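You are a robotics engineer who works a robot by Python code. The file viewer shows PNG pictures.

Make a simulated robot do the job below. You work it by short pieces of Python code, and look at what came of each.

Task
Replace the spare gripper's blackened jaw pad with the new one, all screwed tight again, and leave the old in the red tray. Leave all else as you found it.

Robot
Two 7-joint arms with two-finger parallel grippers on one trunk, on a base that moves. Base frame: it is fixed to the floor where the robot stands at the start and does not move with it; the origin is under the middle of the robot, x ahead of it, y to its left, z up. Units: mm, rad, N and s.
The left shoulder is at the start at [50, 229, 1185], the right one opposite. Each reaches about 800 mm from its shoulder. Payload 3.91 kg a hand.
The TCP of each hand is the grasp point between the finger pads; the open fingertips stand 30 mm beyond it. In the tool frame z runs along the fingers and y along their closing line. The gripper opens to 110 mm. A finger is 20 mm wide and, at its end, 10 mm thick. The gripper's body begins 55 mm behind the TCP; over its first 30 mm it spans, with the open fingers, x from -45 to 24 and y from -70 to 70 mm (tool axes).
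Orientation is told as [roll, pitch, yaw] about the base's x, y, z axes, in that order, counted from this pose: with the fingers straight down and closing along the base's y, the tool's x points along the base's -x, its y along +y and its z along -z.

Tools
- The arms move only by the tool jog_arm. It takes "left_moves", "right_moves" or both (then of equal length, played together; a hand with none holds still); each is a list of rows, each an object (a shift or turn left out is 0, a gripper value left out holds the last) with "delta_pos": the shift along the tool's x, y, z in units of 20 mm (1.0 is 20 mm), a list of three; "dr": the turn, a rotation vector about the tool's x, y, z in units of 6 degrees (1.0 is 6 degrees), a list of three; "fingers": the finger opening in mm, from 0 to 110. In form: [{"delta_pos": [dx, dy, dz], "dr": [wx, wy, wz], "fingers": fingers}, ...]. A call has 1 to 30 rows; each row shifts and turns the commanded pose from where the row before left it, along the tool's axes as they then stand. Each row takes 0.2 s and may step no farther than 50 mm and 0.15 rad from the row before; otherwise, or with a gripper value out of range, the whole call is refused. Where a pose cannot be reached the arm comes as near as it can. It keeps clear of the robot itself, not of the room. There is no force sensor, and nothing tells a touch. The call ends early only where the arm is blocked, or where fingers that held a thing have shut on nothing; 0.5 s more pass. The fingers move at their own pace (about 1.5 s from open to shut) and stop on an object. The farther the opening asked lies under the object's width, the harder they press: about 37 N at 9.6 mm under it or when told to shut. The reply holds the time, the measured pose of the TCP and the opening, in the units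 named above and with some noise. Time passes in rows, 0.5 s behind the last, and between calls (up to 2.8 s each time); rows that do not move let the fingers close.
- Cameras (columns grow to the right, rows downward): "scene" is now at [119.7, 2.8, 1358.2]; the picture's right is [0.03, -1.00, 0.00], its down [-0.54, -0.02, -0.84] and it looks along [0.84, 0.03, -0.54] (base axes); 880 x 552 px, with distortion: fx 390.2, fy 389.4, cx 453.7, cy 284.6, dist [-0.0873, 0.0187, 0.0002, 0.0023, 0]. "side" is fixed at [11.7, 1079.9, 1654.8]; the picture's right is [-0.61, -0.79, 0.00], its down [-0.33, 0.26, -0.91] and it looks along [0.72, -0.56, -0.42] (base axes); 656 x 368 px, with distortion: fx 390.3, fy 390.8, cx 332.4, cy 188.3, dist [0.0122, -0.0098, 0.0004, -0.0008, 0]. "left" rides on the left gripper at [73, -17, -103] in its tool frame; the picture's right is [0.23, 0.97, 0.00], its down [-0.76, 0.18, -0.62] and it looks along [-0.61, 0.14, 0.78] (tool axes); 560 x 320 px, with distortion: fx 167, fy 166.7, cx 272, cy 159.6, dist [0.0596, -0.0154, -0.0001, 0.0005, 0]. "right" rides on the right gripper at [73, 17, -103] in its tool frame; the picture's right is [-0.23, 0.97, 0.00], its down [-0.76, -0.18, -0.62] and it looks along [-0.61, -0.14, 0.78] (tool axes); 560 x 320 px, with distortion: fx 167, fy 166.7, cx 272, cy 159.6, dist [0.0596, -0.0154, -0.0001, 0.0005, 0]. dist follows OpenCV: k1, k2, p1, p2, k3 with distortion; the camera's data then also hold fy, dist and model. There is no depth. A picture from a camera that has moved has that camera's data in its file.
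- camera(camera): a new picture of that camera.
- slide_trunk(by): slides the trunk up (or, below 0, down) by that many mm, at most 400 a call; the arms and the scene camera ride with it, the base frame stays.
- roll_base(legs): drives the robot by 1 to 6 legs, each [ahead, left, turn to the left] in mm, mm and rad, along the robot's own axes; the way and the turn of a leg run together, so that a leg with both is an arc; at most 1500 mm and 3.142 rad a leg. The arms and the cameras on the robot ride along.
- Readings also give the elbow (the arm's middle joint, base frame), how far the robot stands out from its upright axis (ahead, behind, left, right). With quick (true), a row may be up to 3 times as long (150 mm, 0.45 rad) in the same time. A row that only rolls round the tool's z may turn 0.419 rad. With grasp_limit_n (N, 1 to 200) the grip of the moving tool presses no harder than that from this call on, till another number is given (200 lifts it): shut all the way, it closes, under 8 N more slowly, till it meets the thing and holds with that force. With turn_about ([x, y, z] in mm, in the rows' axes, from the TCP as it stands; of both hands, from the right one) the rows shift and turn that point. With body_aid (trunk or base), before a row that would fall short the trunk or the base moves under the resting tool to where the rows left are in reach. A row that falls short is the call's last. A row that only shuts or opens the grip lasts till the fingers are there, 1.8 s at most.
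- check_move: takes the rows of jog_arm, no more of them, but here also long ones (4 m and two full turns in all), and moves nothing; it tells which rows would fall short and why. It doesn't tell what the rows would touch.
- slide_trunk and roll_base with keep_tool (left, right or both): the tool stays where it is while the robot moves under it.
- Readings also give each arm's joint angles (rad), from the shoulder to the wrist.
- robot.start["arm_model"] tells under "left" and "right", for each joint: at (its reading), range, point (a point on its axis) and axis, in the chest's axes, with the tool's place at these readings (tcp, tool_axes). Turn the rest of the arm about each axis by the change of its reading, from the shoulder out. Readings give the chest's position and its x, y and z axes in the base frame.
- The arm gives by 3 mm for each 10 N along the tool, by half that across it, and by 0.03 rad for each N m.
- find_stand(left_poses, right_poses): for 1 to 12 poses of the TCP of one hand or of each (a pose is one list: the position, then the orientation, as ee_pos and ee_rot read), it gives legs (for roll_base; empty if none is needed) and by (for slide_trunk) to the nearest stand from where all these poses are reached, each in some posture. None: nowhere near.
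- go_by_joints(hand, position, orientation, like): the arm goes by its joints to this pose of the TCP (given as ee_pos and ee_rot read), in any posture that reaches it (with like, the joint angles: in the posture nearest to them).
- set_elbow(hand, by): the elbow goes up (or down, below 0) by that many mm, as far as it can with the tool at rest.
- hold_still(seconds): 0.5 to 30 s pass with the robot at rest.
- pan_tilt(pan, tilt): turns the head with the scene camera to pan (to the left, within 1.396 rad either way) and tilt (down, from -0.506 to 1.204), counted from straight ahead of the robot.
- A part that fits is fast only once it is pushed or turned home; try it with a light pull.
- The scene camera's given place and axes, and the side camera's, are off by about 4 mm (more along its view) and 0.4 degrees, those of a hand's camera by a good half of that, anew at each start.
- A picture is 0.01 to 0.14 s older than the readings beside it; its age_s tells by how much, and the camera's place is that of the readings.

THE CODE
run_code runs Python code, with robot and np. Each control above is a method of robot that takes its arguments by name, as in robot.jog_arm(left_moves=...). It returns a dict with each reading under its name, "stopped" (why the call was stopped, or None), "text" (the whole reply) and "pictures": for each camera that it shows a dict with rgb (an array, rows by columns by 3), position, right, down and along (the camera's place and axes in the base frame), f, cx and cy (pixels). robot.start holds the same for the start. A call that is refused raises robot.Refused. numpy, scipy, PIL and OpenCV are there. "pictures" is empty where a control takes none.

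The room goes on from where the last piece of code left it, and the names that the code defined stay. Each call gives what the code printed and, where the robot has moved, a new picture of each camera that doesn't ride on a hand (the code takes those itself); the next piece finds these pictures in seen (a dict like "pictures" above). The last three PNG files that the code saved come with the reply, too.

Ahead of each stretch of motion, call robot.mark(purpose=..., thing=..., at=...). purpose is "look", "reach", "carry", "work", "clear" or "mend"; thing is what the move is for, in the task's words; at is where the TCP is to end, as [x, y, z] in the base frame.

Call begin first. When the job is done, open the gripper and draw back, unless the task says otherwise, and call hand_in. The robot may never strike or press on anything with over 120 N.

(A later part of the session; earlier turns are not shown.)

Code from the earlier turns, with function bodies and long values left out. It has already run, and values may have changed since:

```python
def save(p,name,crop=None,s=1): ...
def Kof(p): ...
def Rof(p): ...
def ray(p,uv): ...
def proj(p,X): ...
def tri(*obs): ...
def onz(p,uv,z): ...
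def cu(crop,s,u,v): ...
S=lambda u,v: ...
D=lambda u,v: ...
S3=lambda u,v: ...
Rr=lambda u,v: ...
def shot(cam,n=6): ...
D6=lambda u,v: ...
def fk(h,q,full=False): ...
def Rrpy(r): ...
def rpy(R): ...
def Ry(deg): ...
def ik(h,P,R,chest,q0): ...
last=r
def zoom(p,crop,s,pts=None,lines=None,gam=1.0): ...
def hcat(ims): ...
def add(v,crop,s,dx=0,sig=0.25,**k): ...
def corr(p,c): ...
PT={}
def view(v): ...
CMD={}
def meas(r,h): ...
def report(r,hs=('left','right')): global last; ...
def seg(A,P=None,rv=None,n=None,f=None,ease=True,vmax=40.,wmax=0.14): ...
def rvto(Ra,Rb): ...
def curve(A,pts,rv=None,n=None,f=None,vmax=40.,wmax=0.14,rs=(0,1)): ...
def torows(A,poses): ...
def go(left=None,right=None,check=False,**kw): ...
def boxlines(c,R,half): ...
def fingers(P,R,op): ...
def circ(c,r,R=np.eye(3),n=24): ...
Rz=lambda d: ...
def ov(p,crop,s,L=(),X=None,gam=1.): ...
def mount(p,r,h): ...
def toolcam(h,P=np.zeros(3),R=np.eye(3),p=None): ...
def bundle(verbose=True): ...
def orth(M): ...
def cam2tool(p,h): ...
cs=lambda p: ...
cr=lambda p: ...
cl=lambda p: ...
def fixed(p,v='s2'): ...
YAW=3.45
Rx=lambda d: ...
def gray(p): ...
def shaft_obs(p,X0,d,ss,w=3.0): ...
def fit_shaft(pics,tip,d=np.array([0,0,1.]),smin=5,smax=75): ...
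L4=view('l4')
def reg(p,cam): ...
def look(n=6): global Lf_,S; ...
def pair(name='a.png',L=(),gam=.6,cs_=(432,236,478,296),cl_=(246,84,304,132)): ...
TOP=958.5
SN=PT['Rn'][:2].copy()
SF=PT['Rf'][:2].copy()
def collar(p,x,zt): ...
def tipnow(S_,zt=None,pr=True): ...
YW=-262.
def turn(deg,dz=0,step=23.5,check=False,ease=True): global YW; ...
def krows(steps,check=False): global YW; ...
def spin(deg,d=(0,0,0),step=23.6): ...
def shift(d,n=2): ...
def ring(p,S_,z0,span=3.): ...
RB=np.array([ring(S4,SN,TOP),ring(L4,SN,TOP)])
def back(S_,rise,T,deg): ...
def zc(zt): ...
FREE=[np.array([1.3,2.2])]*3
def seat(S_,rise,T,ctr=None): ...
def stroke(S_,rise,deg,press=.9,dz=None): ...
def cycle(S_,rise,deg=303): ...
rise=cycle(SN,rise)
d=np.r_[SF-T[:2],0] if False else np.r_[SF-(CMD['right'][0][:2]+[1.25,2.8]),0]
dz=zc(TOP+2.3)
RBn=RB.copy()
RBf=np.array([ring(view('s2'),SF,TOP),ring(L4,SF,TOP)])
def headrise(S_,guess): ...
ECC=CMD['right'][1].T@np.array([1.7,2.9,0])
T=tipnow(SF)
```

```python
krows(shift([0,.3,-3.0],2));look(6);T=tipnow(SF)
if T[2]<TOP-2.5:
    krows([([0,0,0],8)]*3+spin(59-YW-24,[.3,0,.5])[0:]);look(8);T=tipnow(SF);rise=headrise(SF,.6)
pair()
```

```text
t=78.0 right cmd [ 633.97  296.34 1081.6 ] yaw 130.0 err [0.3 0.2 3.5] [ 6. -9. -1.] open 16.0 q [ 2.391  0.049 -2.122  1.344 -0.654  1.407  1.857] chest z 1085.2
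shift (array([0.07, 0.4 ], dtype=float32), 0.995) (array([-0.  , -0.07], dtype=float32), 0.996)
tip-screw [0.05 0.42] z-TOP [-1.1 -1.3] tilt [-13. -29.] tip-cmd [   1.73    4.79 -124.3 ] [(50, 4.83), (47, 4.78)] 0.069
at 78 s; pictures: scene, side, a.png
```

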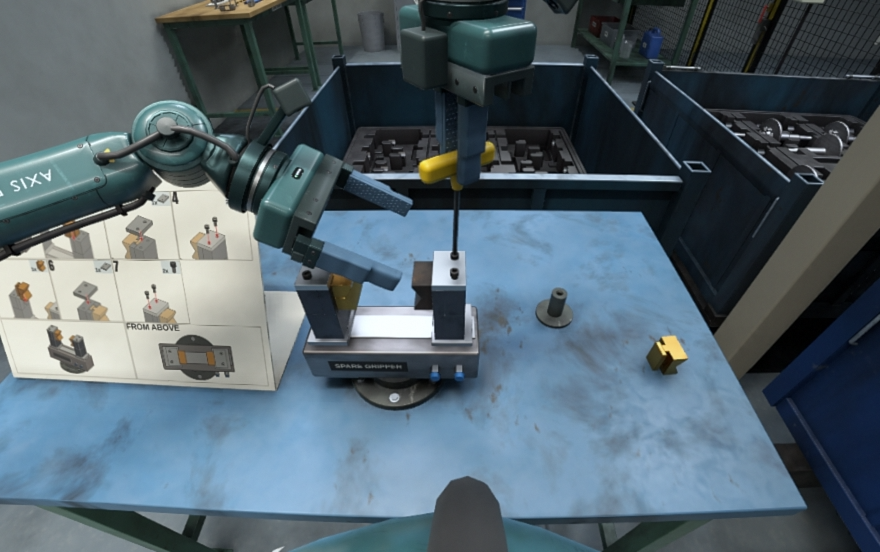

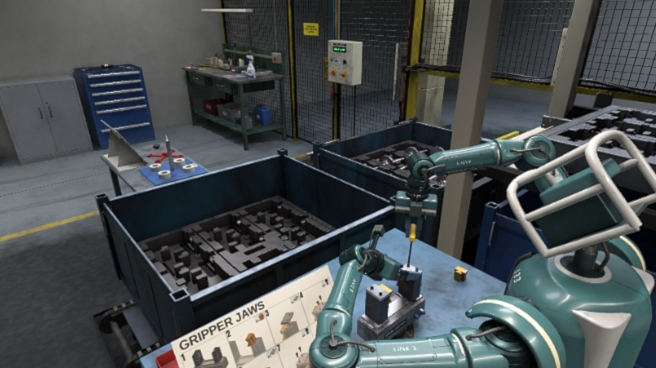

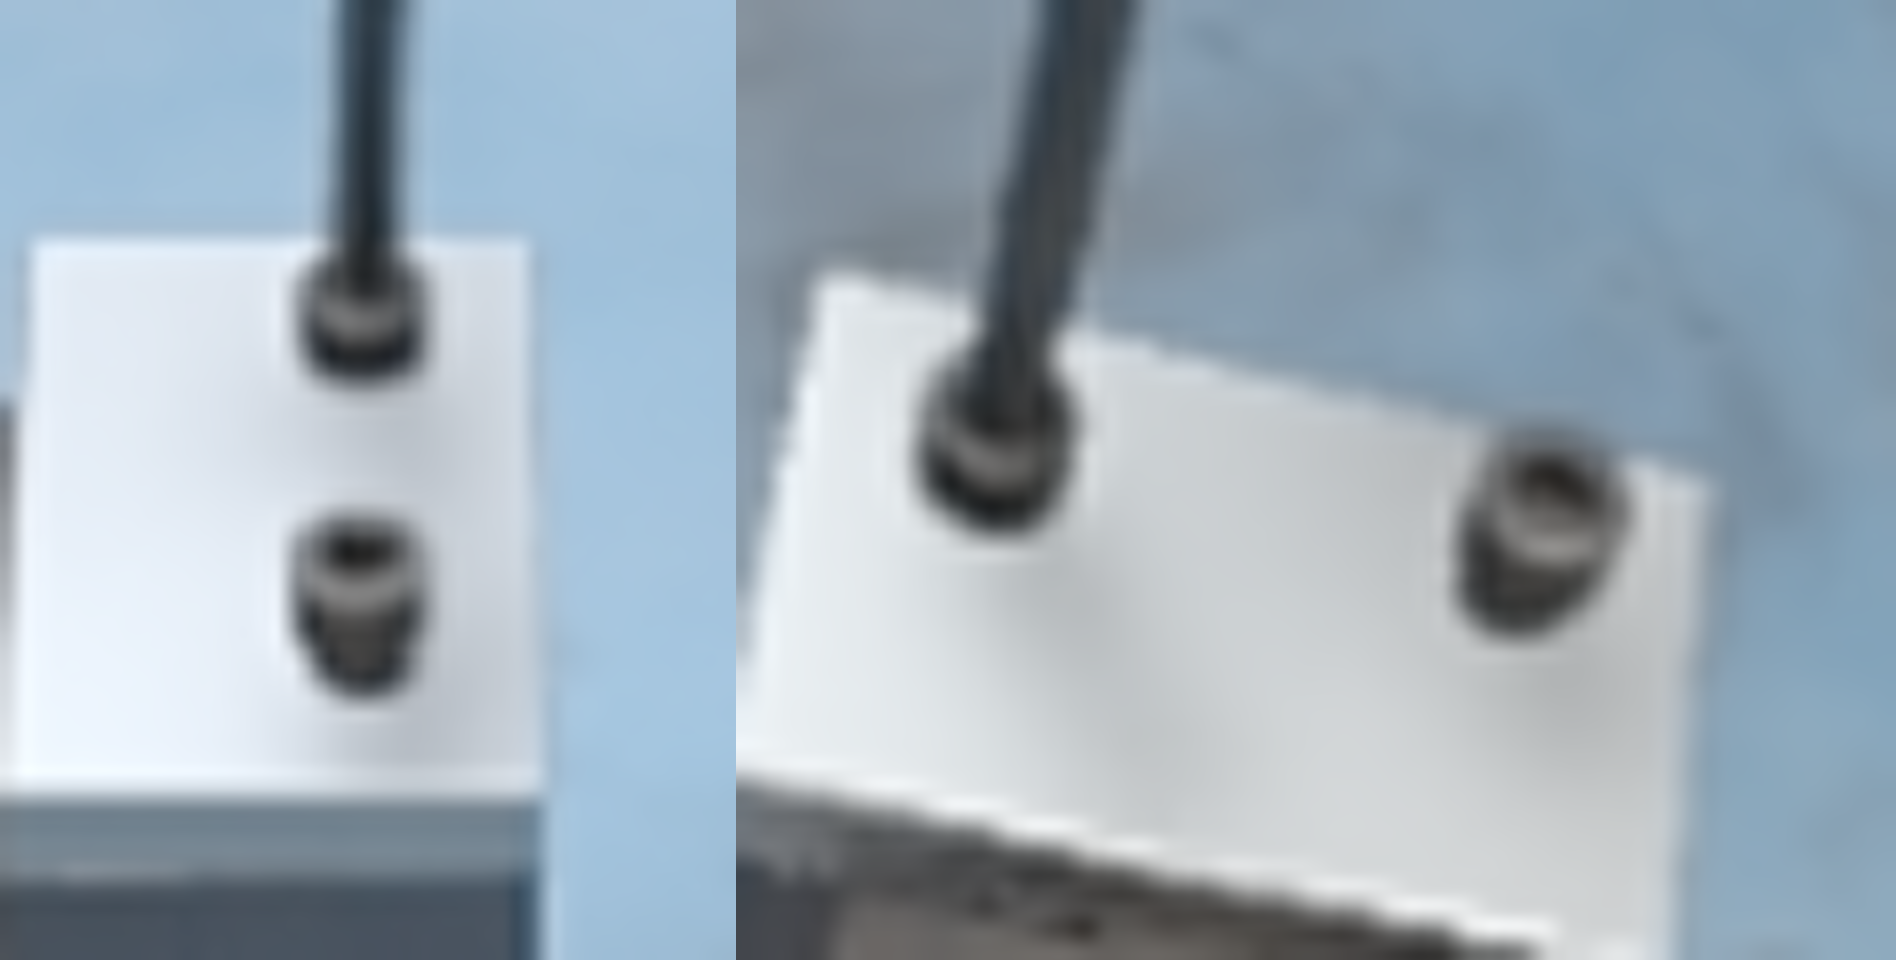

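```python
krows([([0,0,.1],7)]*4);look(6);T=tipnow(SF)
if T[2]<TOP-2.5:
    krows([([0,0,0],8)]*2+spin(59-YW-16,[.3,0,.3]));look(8);T=tipnow(SF);rise=headrise(SF,.6)
pair()
```

```text
t=79.4 right cmd [ 635.54  296.78 1082.  ] yaw 158.0 err [1.  0.6 0.8] [6. 1. 1.] open 16.0 q [ 2.316  0.079 -2.026  1.326 -0.754  1.463  1.415] chest z 1085.1
shift (array([0.15, 0.37], dtype=float32), 0.995) (array([-0.06, -0.11], dtype=float32), 0.996)
tip-screw [0.29 0.11] z-TOP [-3.4 -4. ] tilt [ -2. -30.] tip-cmd [   0.41    4.05 -127.2 ] [(50, 4.54), (50, 5.04)] 0.122
t=82.5 right cmd [ 631.03  298.52 1082.3 ] yaw 59.0 err [-0.5  0.5  0.9] [-0. -8. -4.] open 16.0 q [ 1.93   0.143 -1.445  1.351 -1.262  1.812 -2.894] chest z 1084.7
shift (array([-0.14,  0.14], dtype=float32), 0.998) (array([0.03, 0.02], dtype=float32), 0.996)
tip-screw [0.2  0.23] z-TOP [-2.95 -3.5 ] tilt [-28.  -6.] tip-cmd [   4.83    2.43 -127.03] [(50, 5.2), (48, 4.76)] 0.058
head rise [0.28 0.39]
at 82 s; pictures: scene, side, a.png
```

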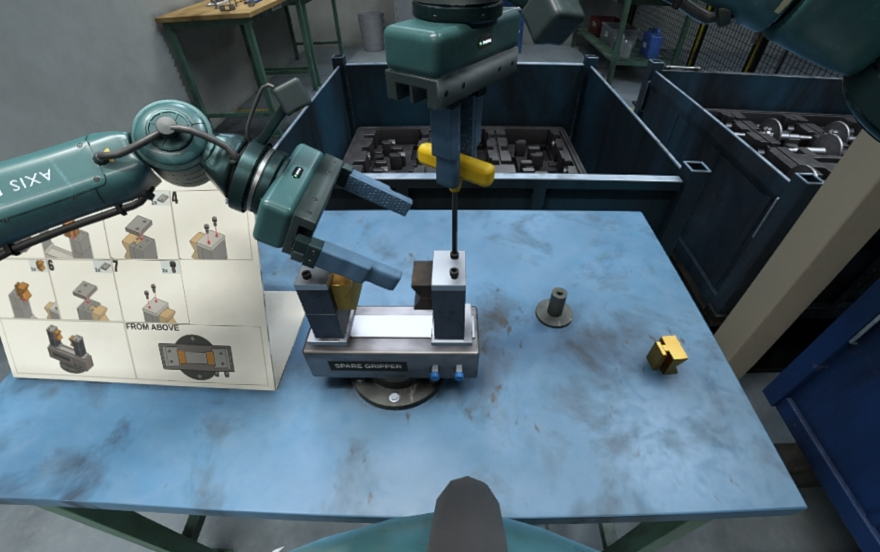

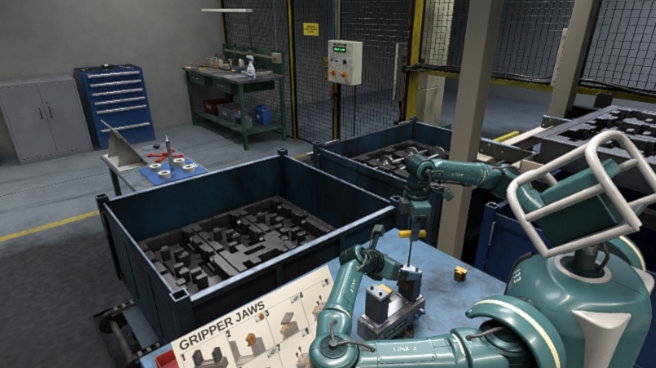

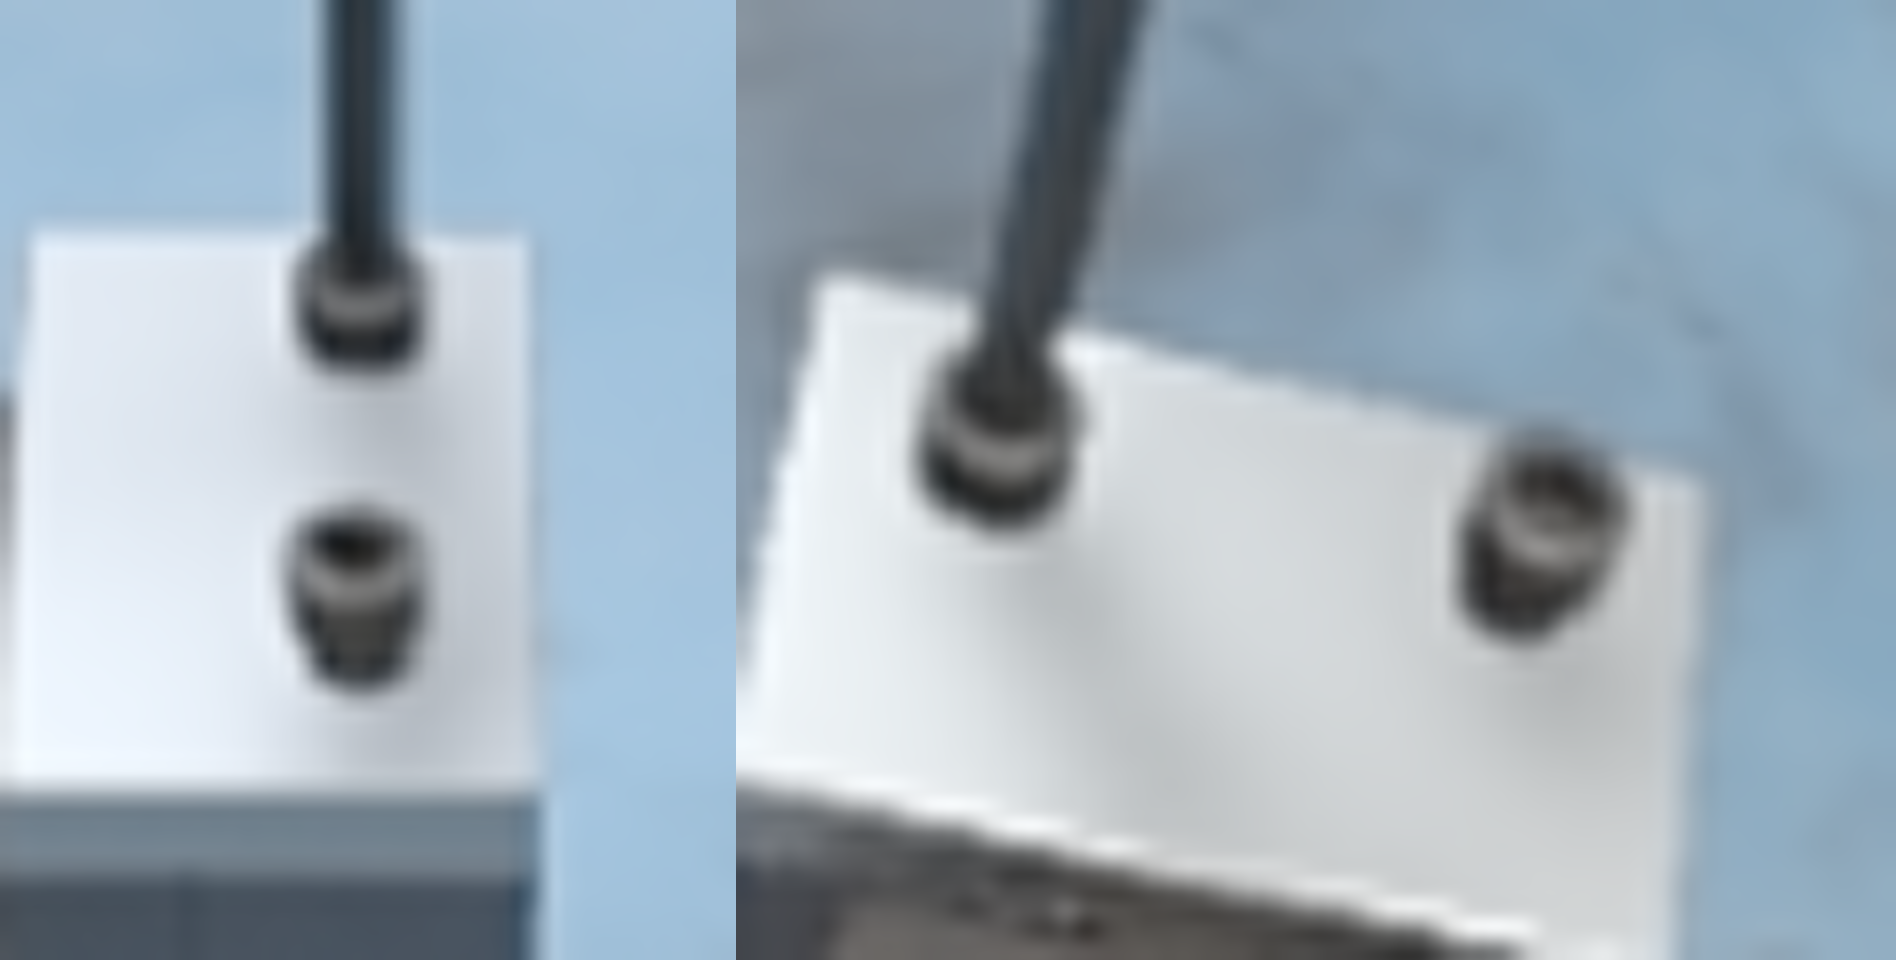

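```python
krows(shift([0,0,6.5],2)+spin(-364),check=True)
FREE=[np.array([2.2,4.2])]*4
def zc(zt): return zt+127.9-CMD['right'][0][2]
rise=.5
for i in range(2): rise=cycle(SF,rise,305)
pair()
```

```text
every row is in reach
t=86.0 right cmd [ 632.84  296.75 1089.4 ] yaw 114.0 err [ 0.7 -0.  -1. ] [ 2. -2. -1.] open 16.0 q [ 2.433  0.024 -2.176  1.337 -0.588  1.396  2.098] chest z 1084.9
shift (array([-0.05,  0.25], dtype=float32), 0.995) (array([0.01, 0.05], dtype=float32), 0.996)
tip-screw [-1.3  -0.31] z-TOP [2.4  2.45] tilt [-11. -19.] tip-cmd [   1.51    3.66 -128.47] [(44, 4.96), (41, 4.79)] 0.09
head rise [0.16 0.6 ]
t=87.0 right cmd [ 633.9   296.86 1085.04] yaw 114.0 err [ 1.2 -0.8  0.3] [-2. -4.  5.] open 16.0 q [ 2.424  0.017 -2.178  1.33  -0.593  1.395  2.094] chest z 1084.9
shift (array([-0.08,  0.28], dtype=float32), 0.995) (array([0.02, 0.04], dtype=float32), 0.996)
tip-screw [0.26 0.59] z-TOP [-0.51 -0.96] tilt [ -9. -25.] tip-cmd [   2.02    4.44 -127.28] [(47, 5.0), (53, 4.84)] 0.148
t=90.7 right cmd [ 632.09  298.63 1083.29] yaw 59.0 err [ 1.1 -1.7  0.7] [10. -5. -3.] open 16.0 q [ 1.916  0.148 -1.424  1.349 -1.272  1.819 -2.894] chest z 1084.0
shift (array([-0.12,  0.01], dtype=float32), 0.999) (array([ 0.03, -0.09], dtype=float32), 0.996)
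tip-screw [0.19 0.16] z-TOP [-1.96 -2.51] tilt [-21. -11.] tip-cmd [   3.76    2.24 -127.03] [(49, 5.27), (47, 4.77)] 0.088
head rise [1.12 1.17]
--- gained 0.71 rise 1.15 depth -3.38
t=94.4 right cmd [ 633.9   296.86 1090.05] yaw 114.0 err [ 1.  -0.6 -0.1] [ 2.  1. -1.] open 16.0 q [ 2.433  0.019 -2.178  1.323 -0.583  1.407  2.093] chest z 1084.4
shift (array([-0.05,  0.23], dtype=float32), 0.996) (array([0.01, 0.03], dtype=float32), 0.996)
tip-screw [-0.52 -0.53] z-TOP [4.7  4.35] tilt [-11. -15.] tip-cmd [   1.24    3.33 -127.03] [(42, 5.02), (45, 4.85)] 0.208
head rise [1.01 1.31]
t=95.3 right cmd [ 634.11  297.1  1085.75] yaw 114.0 err [ 1.1 -0.3  0.4] [ 2. -0.  1.] open 16.0 q [ 2.428  0.019 -2.178  1.33  -0.588  1.396  2.093] chest z 1084.4
shift (array([0.03, 0.24], dtype=float32), 0.996) (array([ 0.02, -0.02], dtype=float32), 0.996)
tip-screw [-0.17 -0.21] z-TOP [0.7  0.35] tilt [-10. -14.] tip-cmd [   1.38    3.4  -126.73] [(46, 4.96), (47, 4.82)] 0.123
t=98.9 right cmd [ 632.3   298.88 1084.  ] yaw 59.0 err [2.1 0.4 0.7] [-1.  3. -3.] open 16.0 q [ 1.918  0.134 -1.424  1.326 -1.271  1.833 -2.901] chest z 1083.5
shift (array([ 0.01, -0.19], dtype=float32), 0.996) (array([ 0.04, -0.1 ], dtype=float32), 0.996)
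tip-screw [0.16 0.  ] z-TOP [-0.55 -1.8 ] tilt [-15.   2.] tip-cmd [   3.52    1.84 -126.68] [(48, 5.33), (48, 4.77)] 0.095
head rise [2.13 1.84]
--- gained 0.83 rise 1.99 depth -3.16
at 99 s; pictures: scene, side, a.png
```

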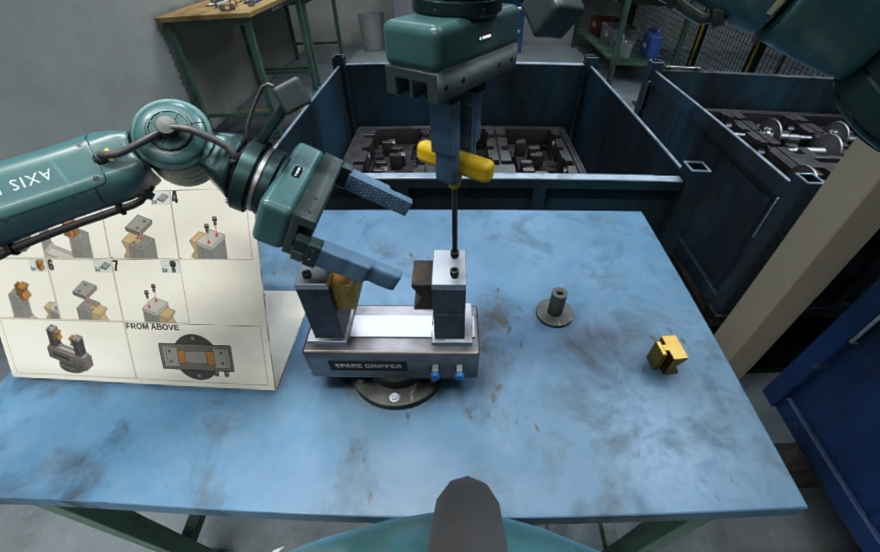

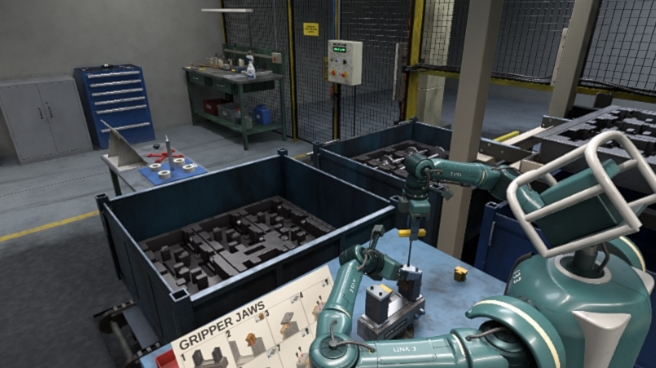

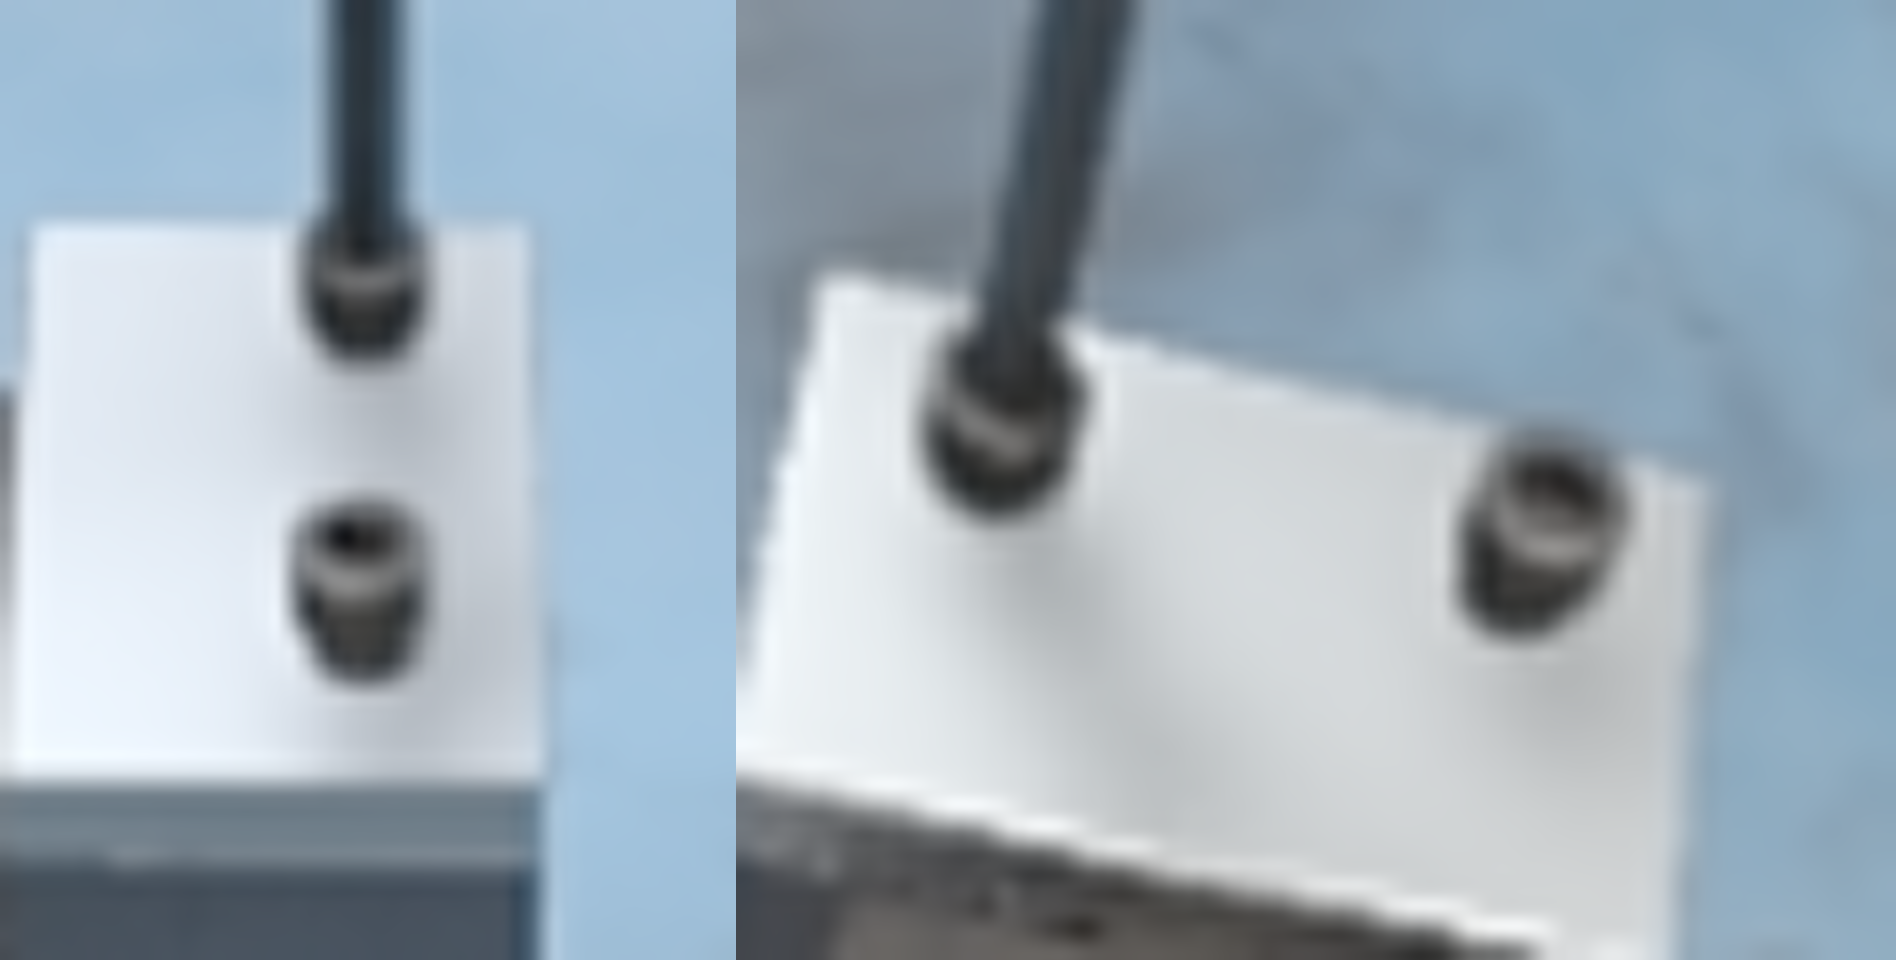

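```python
def zc(zt): return zt+127.4-CMD['right'][0][2]
for i in range(2): rise=cycle(SF,rise,305)
pair()
```

```text
t=102.7 right cmd [ 634.11  297.1  1090.39] yaw 114.0 err [ 2.3 -0.9  2.1] [ 3. -3. -2.] open 16.0 q [ 2.426  0.024 -2.168  1.321 -0.595  1.41   2.1  ] chest z 1084.7
shift (array([0.05, 0.63], dtype=float32), 0.994) (array([ 0.  , -0.01], dtype=float32), 0.996)
tip-screw [ 0.67 -0.48] z-TOP [5.69 5.64] tilt [-13. -16.] tip-cmd [   2.21    3.13 -126.23] [(42, 4.93), (47, 4.85)] 0.115
head rise [1.62 2.34]
t=103.5 right cmd [ 633.57  297.29 1086.08] yaw 114.0 err [ 1.3 -1.5  0.8] [ 3. -3.  0.] open 16.0 q [ 2.423  0.026 -2.169  1.333 -0.599  1.398  2.101] chest z 1084.7
shift (array([0.09, 0.61], dtype=float32), 0.994) (array([ 0.01, -0.05], dtype=float32), 0.996)
tip-screw [ 0.  -0.3] z-TOP [1.13 1.33] tilt [-17. -13.] tip-cmd [   2.09    3.13 -126.35] [(46, 5.03), (47, 4.82)] 0.162
t=107.2 right cmd [ 631.76  299.07 1084.33] yaw 59.0 err [1.8 0.6 1.5] [-1. -2.  2.] open 16.0 q [ 1.913  0.133 -1.417  1.332 -1.281  1.836 -2.902] chest z 1084.4
shift (array([-0.06,  0.43], dtype=float32), 0.995) (array([ 0.01, -0.03], dtype=float32), 0.996)
tip-screw [0.2  0.19] z-TOP [-0.52 -1.07] tilt [-17.   1.] tip-cmd [   4.1     1.84 -126.62] [(48, 5.07), (47, 4.77)] 0.101
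head rise [2.6 2.8]
--- gained 0.72 rise 2.7 depth -3.49
t=110.9 right cmd [ 633.57  297.29 1091.1 ] yaw 114.0 err [ 2.2 -0.2  1.6] [ 2. -0.  0.] open 16.0 q [ 2.428  0.021 -2.164  1.318 -0.593  1.417  2.098] chest z 1085.8
shift (array([-0.08,  0.15], dtype=float32), 0.999) (array([-0.  ,  0.05], dtype=float32), 0.996)
tip-screw [-0.8   0.27] z-TOP [6.6  5.75] tilt [-14. -17.] tip-cmd [   1.28    3.7  -126.43] [(41, 5.02), (40, 4.82)] 0.058
head rise [2.76 2.9 ]
t=111.6 right cmd [ 634.15  297.02 1086.87] yaw 114.0 err [-1.3 -0.9  2.6] [ 1. -6. -1.] open 16.0 q [ 2.426  0.023 -2.166  1.33  -0.599  1.403  2.103] chest z 1085.8
shift (array([-0.02,  0.14], dtype=float32), 0.998) (array([ 0.06, -0.02], dtype=float32), 0.996)
tip-screw [-0.68  0.4 ] z-TOP [3.27 2.77] tilt [-14. -14.] tip-cmd [   0.83    4.1  -125.35] [(46, 5.2), (43, 4.8)] 0.062
t=112.2 right cmd [ 634.76  296.66 1086.87] yaw 114.0 err [ 0.3 -0.1  1.1] [ 0. -1.  1.] open 16.0 q [ 2.421  0.024 -2.166  1.328 -0.599  1.403  2.1  ] chest z 1085.7
shift (array([0.02, 0.16], dtype=float32), 0.999) (array([-0.03, -0.05], dtype=float32), 0.996)
tip-screw [ 0.15 -0.21] z-TOP [2.17 1.77] tilt [-14. -15.] tip-cmd [   1.04    3.85 -126.4 ] [(45, 4.96), (48, 4.87)] 0.157
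t=115.7 right cmd [ 632.95  298.43 1085.11] yaw 59.0 err [0.9 0.7 2.1] [-1.  2. -1.] open 16.0 q [ 1.916  0.136 -1.419  1.328 -1.272  1.836 -2.902] chest z 1085.8
shift (array([0.06, 0.15], dtype=float32), 0.998) (array([ 0.06, -0.16], dtype=float32), 0.995)
tip-screw [ 0.07 -0.23] z-TOP [0.61 0.11] tilt [-13.   5.] tip-cmd [   2.78    2.06 -126.25] [(47, 5.15), (46, 4.8)] 0.099
head rise [3.44 3.86]
--- gained 0.88 rise 3.65 depth -3.28
at 116 s; pictures: scene, side, a.png
```

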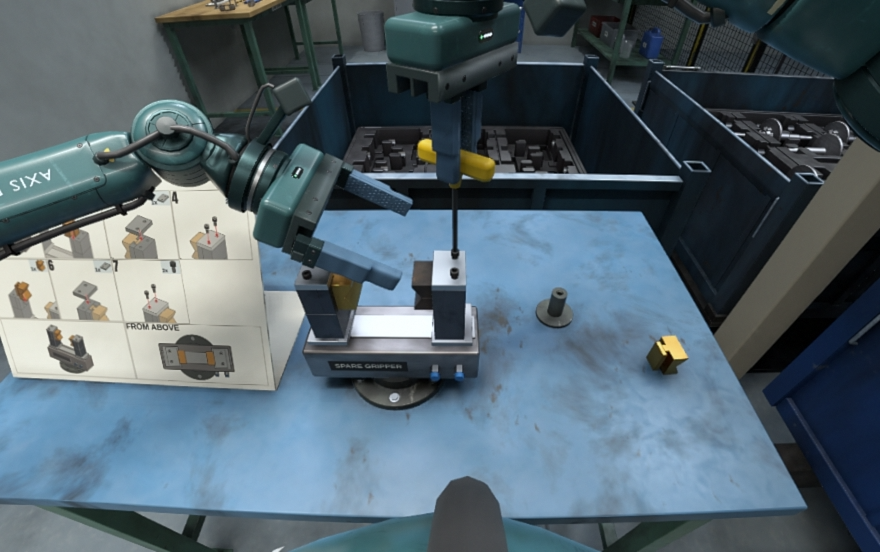

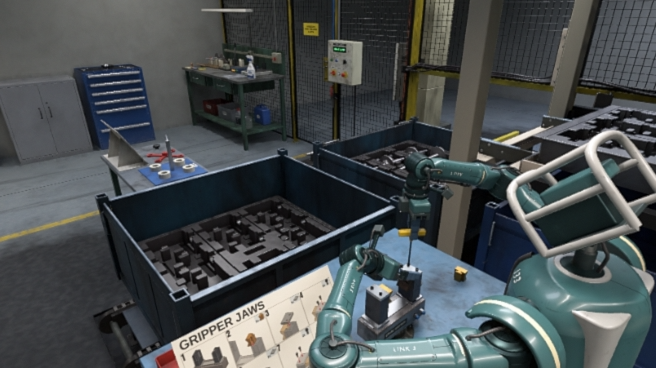

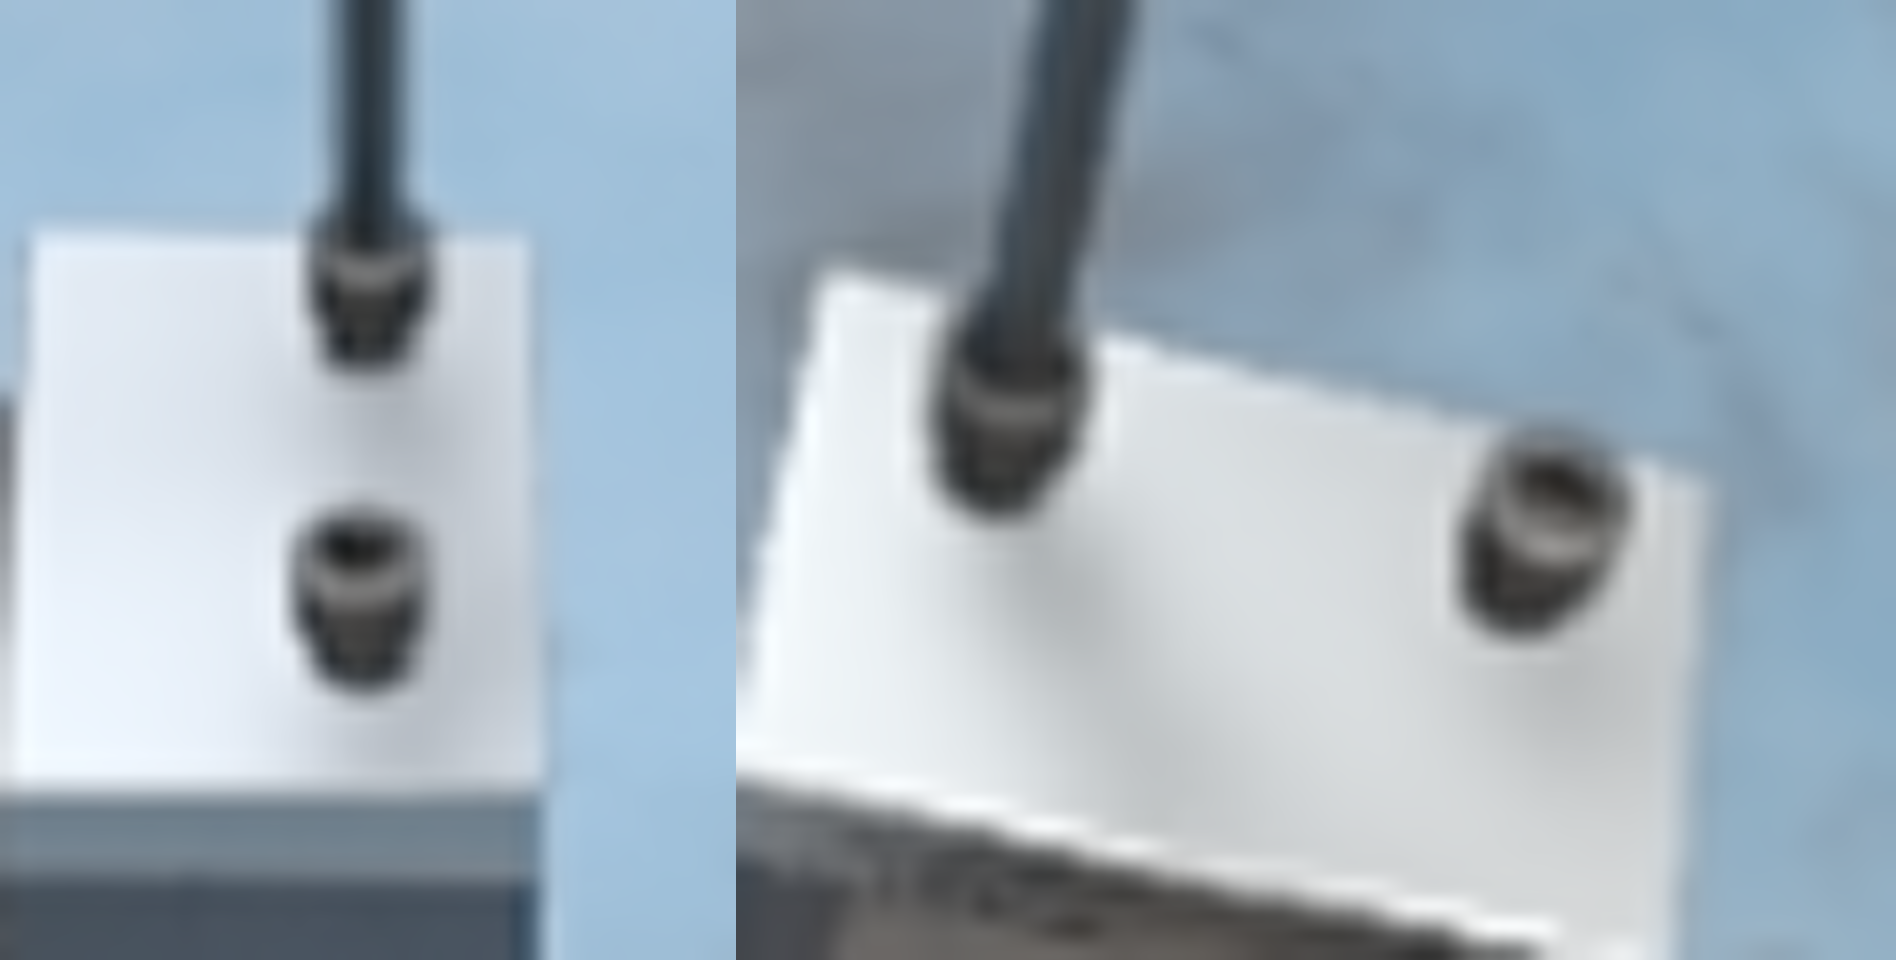

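```python
def zc(zt): return zt+126.7-CMD['right'][0][2]
rise=cycle(SF,rise,305)
pair('b.png')
robot.mark(purpose='clear',thing='far screw',at=list(CMD['right'][0]+[0,0,9]))
krows(shift([0,0,9],4));look(8);T=tipnow(SF);headrise(SF,4.);headrise(SN,3.8);pair()
```

```text
t=119.5 right cmd [ 634.76  296.66 1091.35] yaw 114.0 err [ 0.1 -0.7  3.2] [-0.  1.  2.] open 16.0 q [ 2.423  0.028 -2.161  1.318 -0.6    1.419  2.098] chest z 1086.2
shift (array([0.05, 0.55], dtype=float32), 0.994) (array([-0.05, -0.03], dtype=float32), 0.996)
tip-screw [ 0.23 -1.84] z-TOP [6.9  6.85] tilt [-11. -16.] tip-cmd [   1.12    2.22 -125.98] [(41, 4.81), (45, 4.88)] 0.189
head rise [3.5  4.27]
t=120.4 right cmd [ 634.32  297.98 1087.17] yaw 114.0 err [ 1.4 -0.7  1. ] [ 2. -0.  0.] open 16.0 q [ 2.416  0.024 -2.161  1.325 -0.604  1.407  2.105] chest z 1086.2
shift (array([0.06, 0.56], dtype=float32), 0.993) (array([ 0.05, -0.04], dtype=float32), 0.996)
tip-screw [0.14 0.39] z-TOP [1.92 1.42] tilt [-11. -18.] tip-cmd [   1.48    3.13 -127.  ] [(45, 4.91), (49, 4.86)] 0.166
t=124.0 right cmd [ 632.51  299.75 1085.41] yaw 59.0 err [-0.1  0.7  1.8] [ 0.  0. -4.] open 16.0 q [ 1.927  0.133 -1.431  1.325 -1.262  1.829 -2.902] chest z 1082.9
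shift (array([-0.11, -0.36], dtype=float32), 0.989) (array([ 0.11, -0.01], dtype=float32), 0.996)
tip-screw [-0.08  0.38] z-TOP [ 1.41 -0.14] tilt [-14.   8.] tip-cmd [   3.06    1.34 -126.28] [(47, 5.06), (46, 4.81)] 0.105
head rise [3.91 3.06]
--- gained -0.28 rise 3.49 depth -2.85
t=125.3 right cmd [ 632.51  299.75 1094.41] yaw 59.0 err [-0.3  0.8  0.6] [ 0.  0. -4.] open 16.0 q [ 1.941  0.127 -1.422  1.306 -1.255  1.845 -2.909] chest z 1082.9
shift (array([-0.07, -0.34], dtype=float32), 0.989) (array([ 0.06, -0.07], dtype=float32), 0.996)
tip-screw [-0.03  0.31] z-TOP [9.91 8.96] tilt [-14.   9.] tip-cmd [   3.12    1.27 -126.48] [(38, 4.92), (38, 4.79)] 0.114
head rise [4.02 3.35]
head rise [4.39 3.62]
at 125 s; pictures: scene, side, b.png, a.png
```

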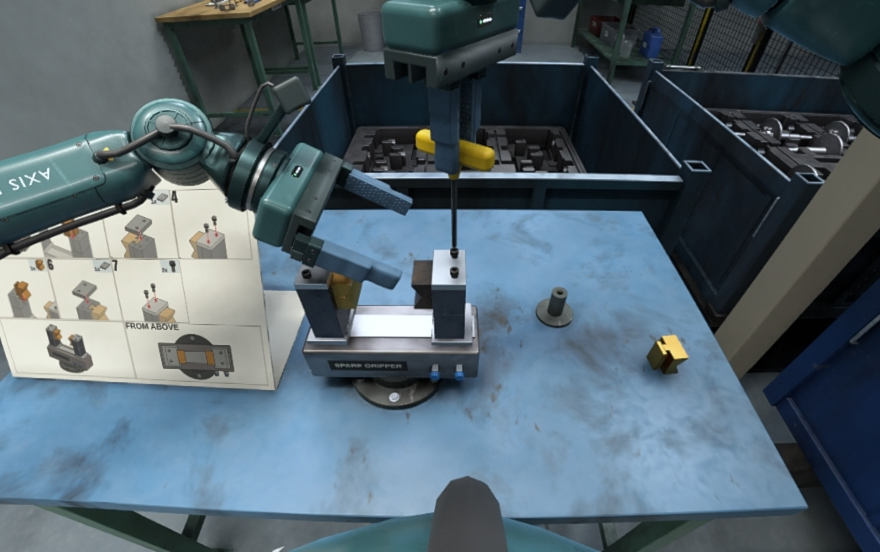

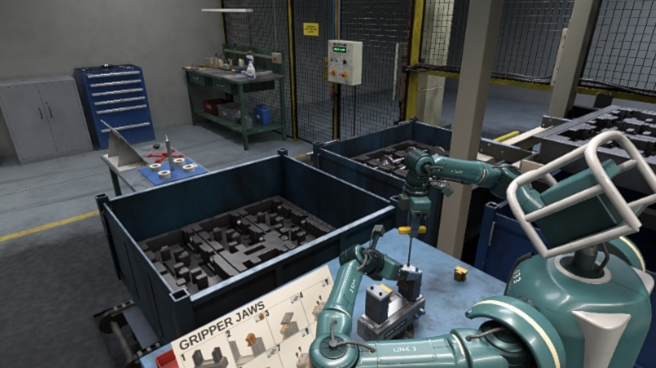

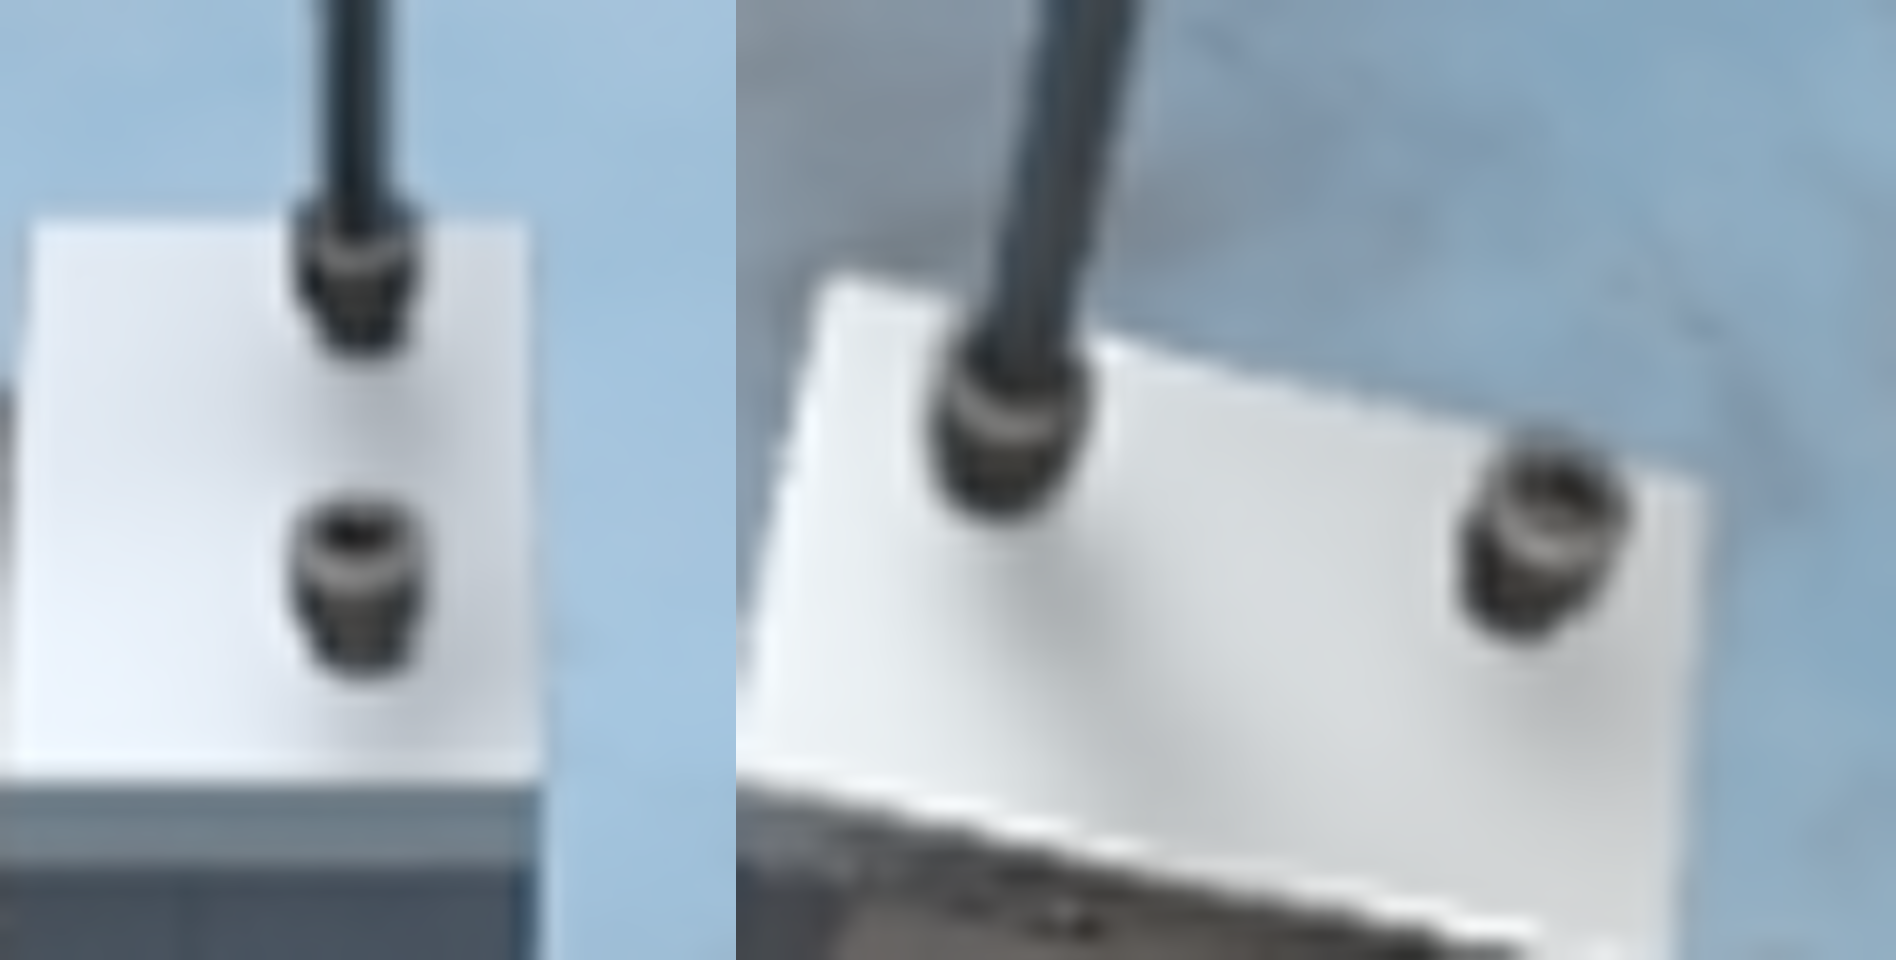

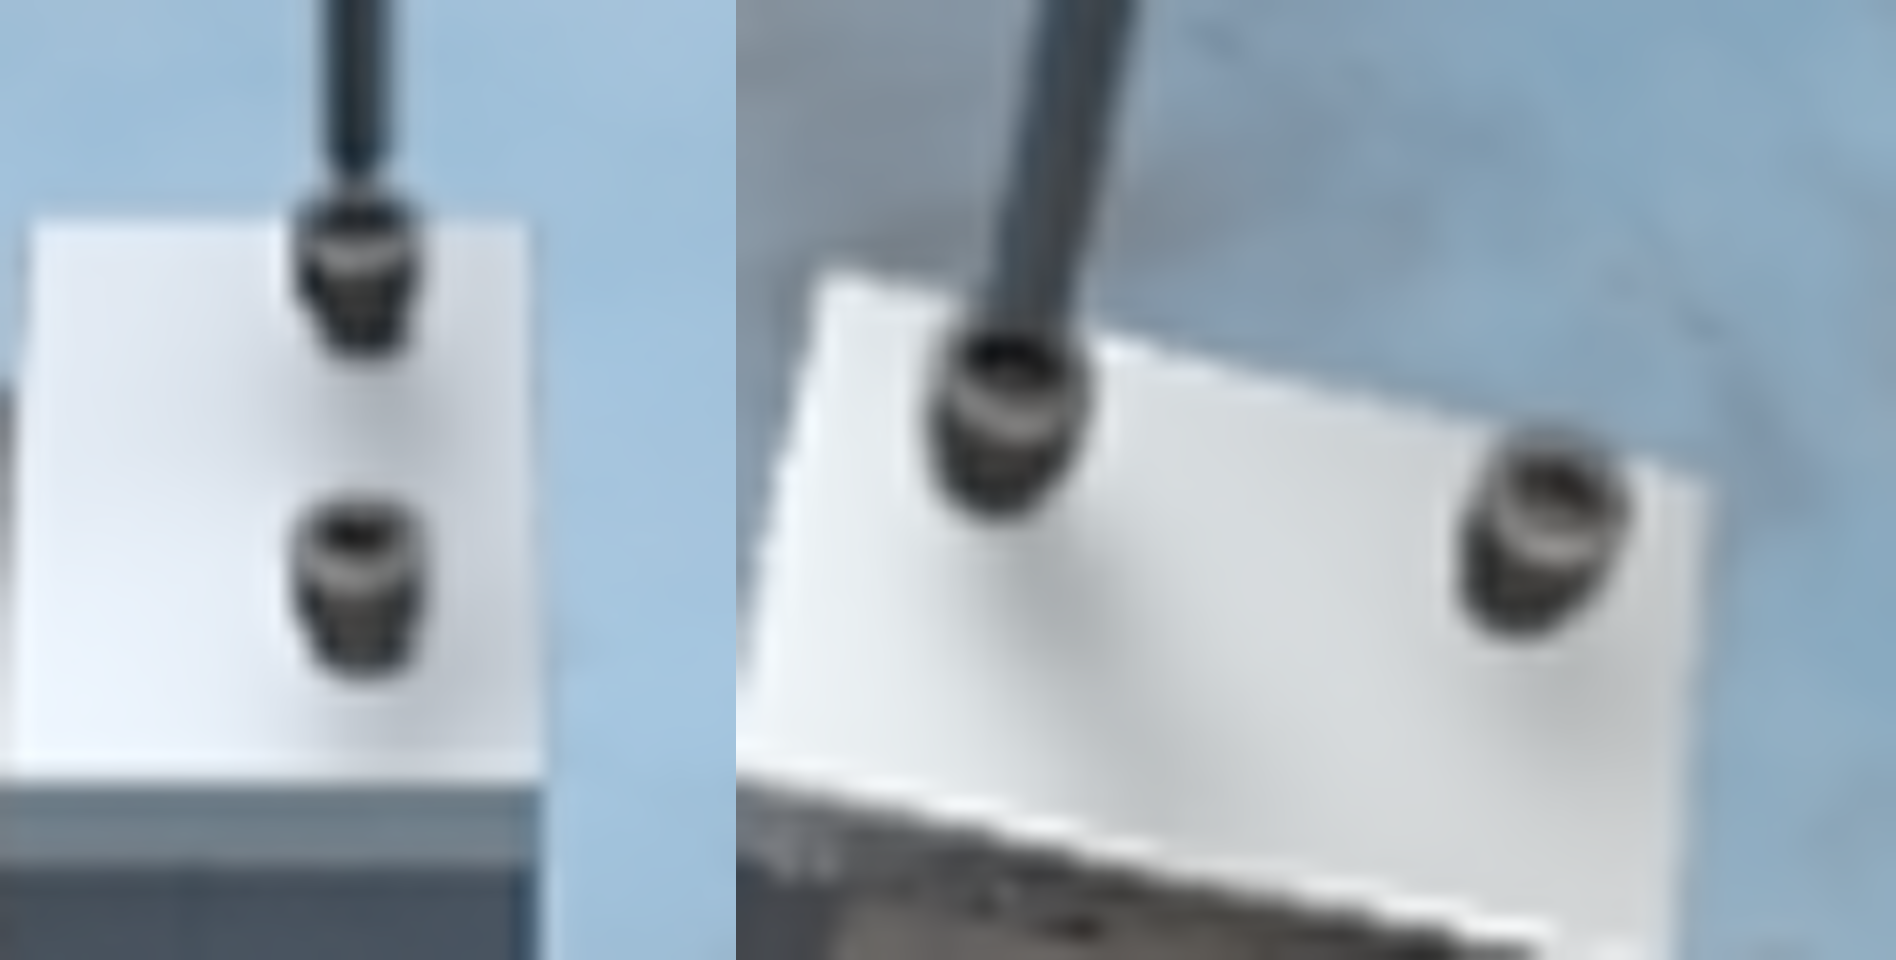

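```python
A=CMD['right'];print('tip in tool',A[1].T@np.array([3.12-.6,1.27-.3,0]),ECC)
RK=Ry(-86.3);HOLE=np.array([728.4,145.6])
ECC=np.array([-2.4,-1.7,0])
PK=np.r_[HOLE-(RK@ECC)[:2]-[-.8,1.3],943.]
print(PK)
rp=curve(A,[A[0]+[5,-15,25],(720,160,1090),PK+[0,0,60],PK],rv=[0,0,np.radians(-86.3-YW)],wmax=.147)
PC=np.mean([PT[k] for k in('PnL','PnR','PfL','PfR')],0);print(PC)
RLp=Ry(90+YAW);PLp=np.array([PC[0],PC[1]-.5,1000.])
B=CMD['left']
lp=[B+(None,)]*7+curve(B,[(618,345,1020),PLp+[0,0,15],PLp],rv=rvto(B[1],RLp),n=12,f=72)
go(left=lp,right=rp,check=True)
robot.mark(purpose='carry',thing='hex key to its holder',at=[PK[0],PK[1],893])
r=go(left=lp,right=rp);YW=-86.3
S=reg(shot('scene',8),'scene');pl5=shot('left',8);pd5=shot('side',6)
save(pl5,'l.png',s=3)
P,R=meas(last,'left')
hcat([ov(S,(525,230,595,335),9,[circ(np.r_[HOLE,809.5],4.5)],X=[np.r_[HOLE,816.5]]),ov(S,(410,190,490,310),8,fingers(P,R,72))]).save('a.png')
```

```text
tip in tool [-2.129 -1.66   0.   ] [-2.635 -2.087  0.   ]
[730.742 146.805 943.   ]
[619.535 305.716 952.248]
19 every row is in reach
t=129.4 left cmd [ 619.54  305.22 1000.  ] yaw 93.5 err [ 0.3 -0.   0.2] [ 3.  0. -1.] open 72.0 q [ 2.025  0.3   -1.799  1.632 -1.145  1.47  -0.26 ] chest z 1083.4
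t=129.4 right cmd [730.74 146.8  943.  ] yaw -86.3 err [1.8 0.1 3. ] [ 0. -2. -6.] open 16.0 q [ 1.854  0.443 -1.864  1.33  -1.281  1.473 -0.789] chest z 1083.4
at 129 s; pictures: scene, side, l.png, a.png
```

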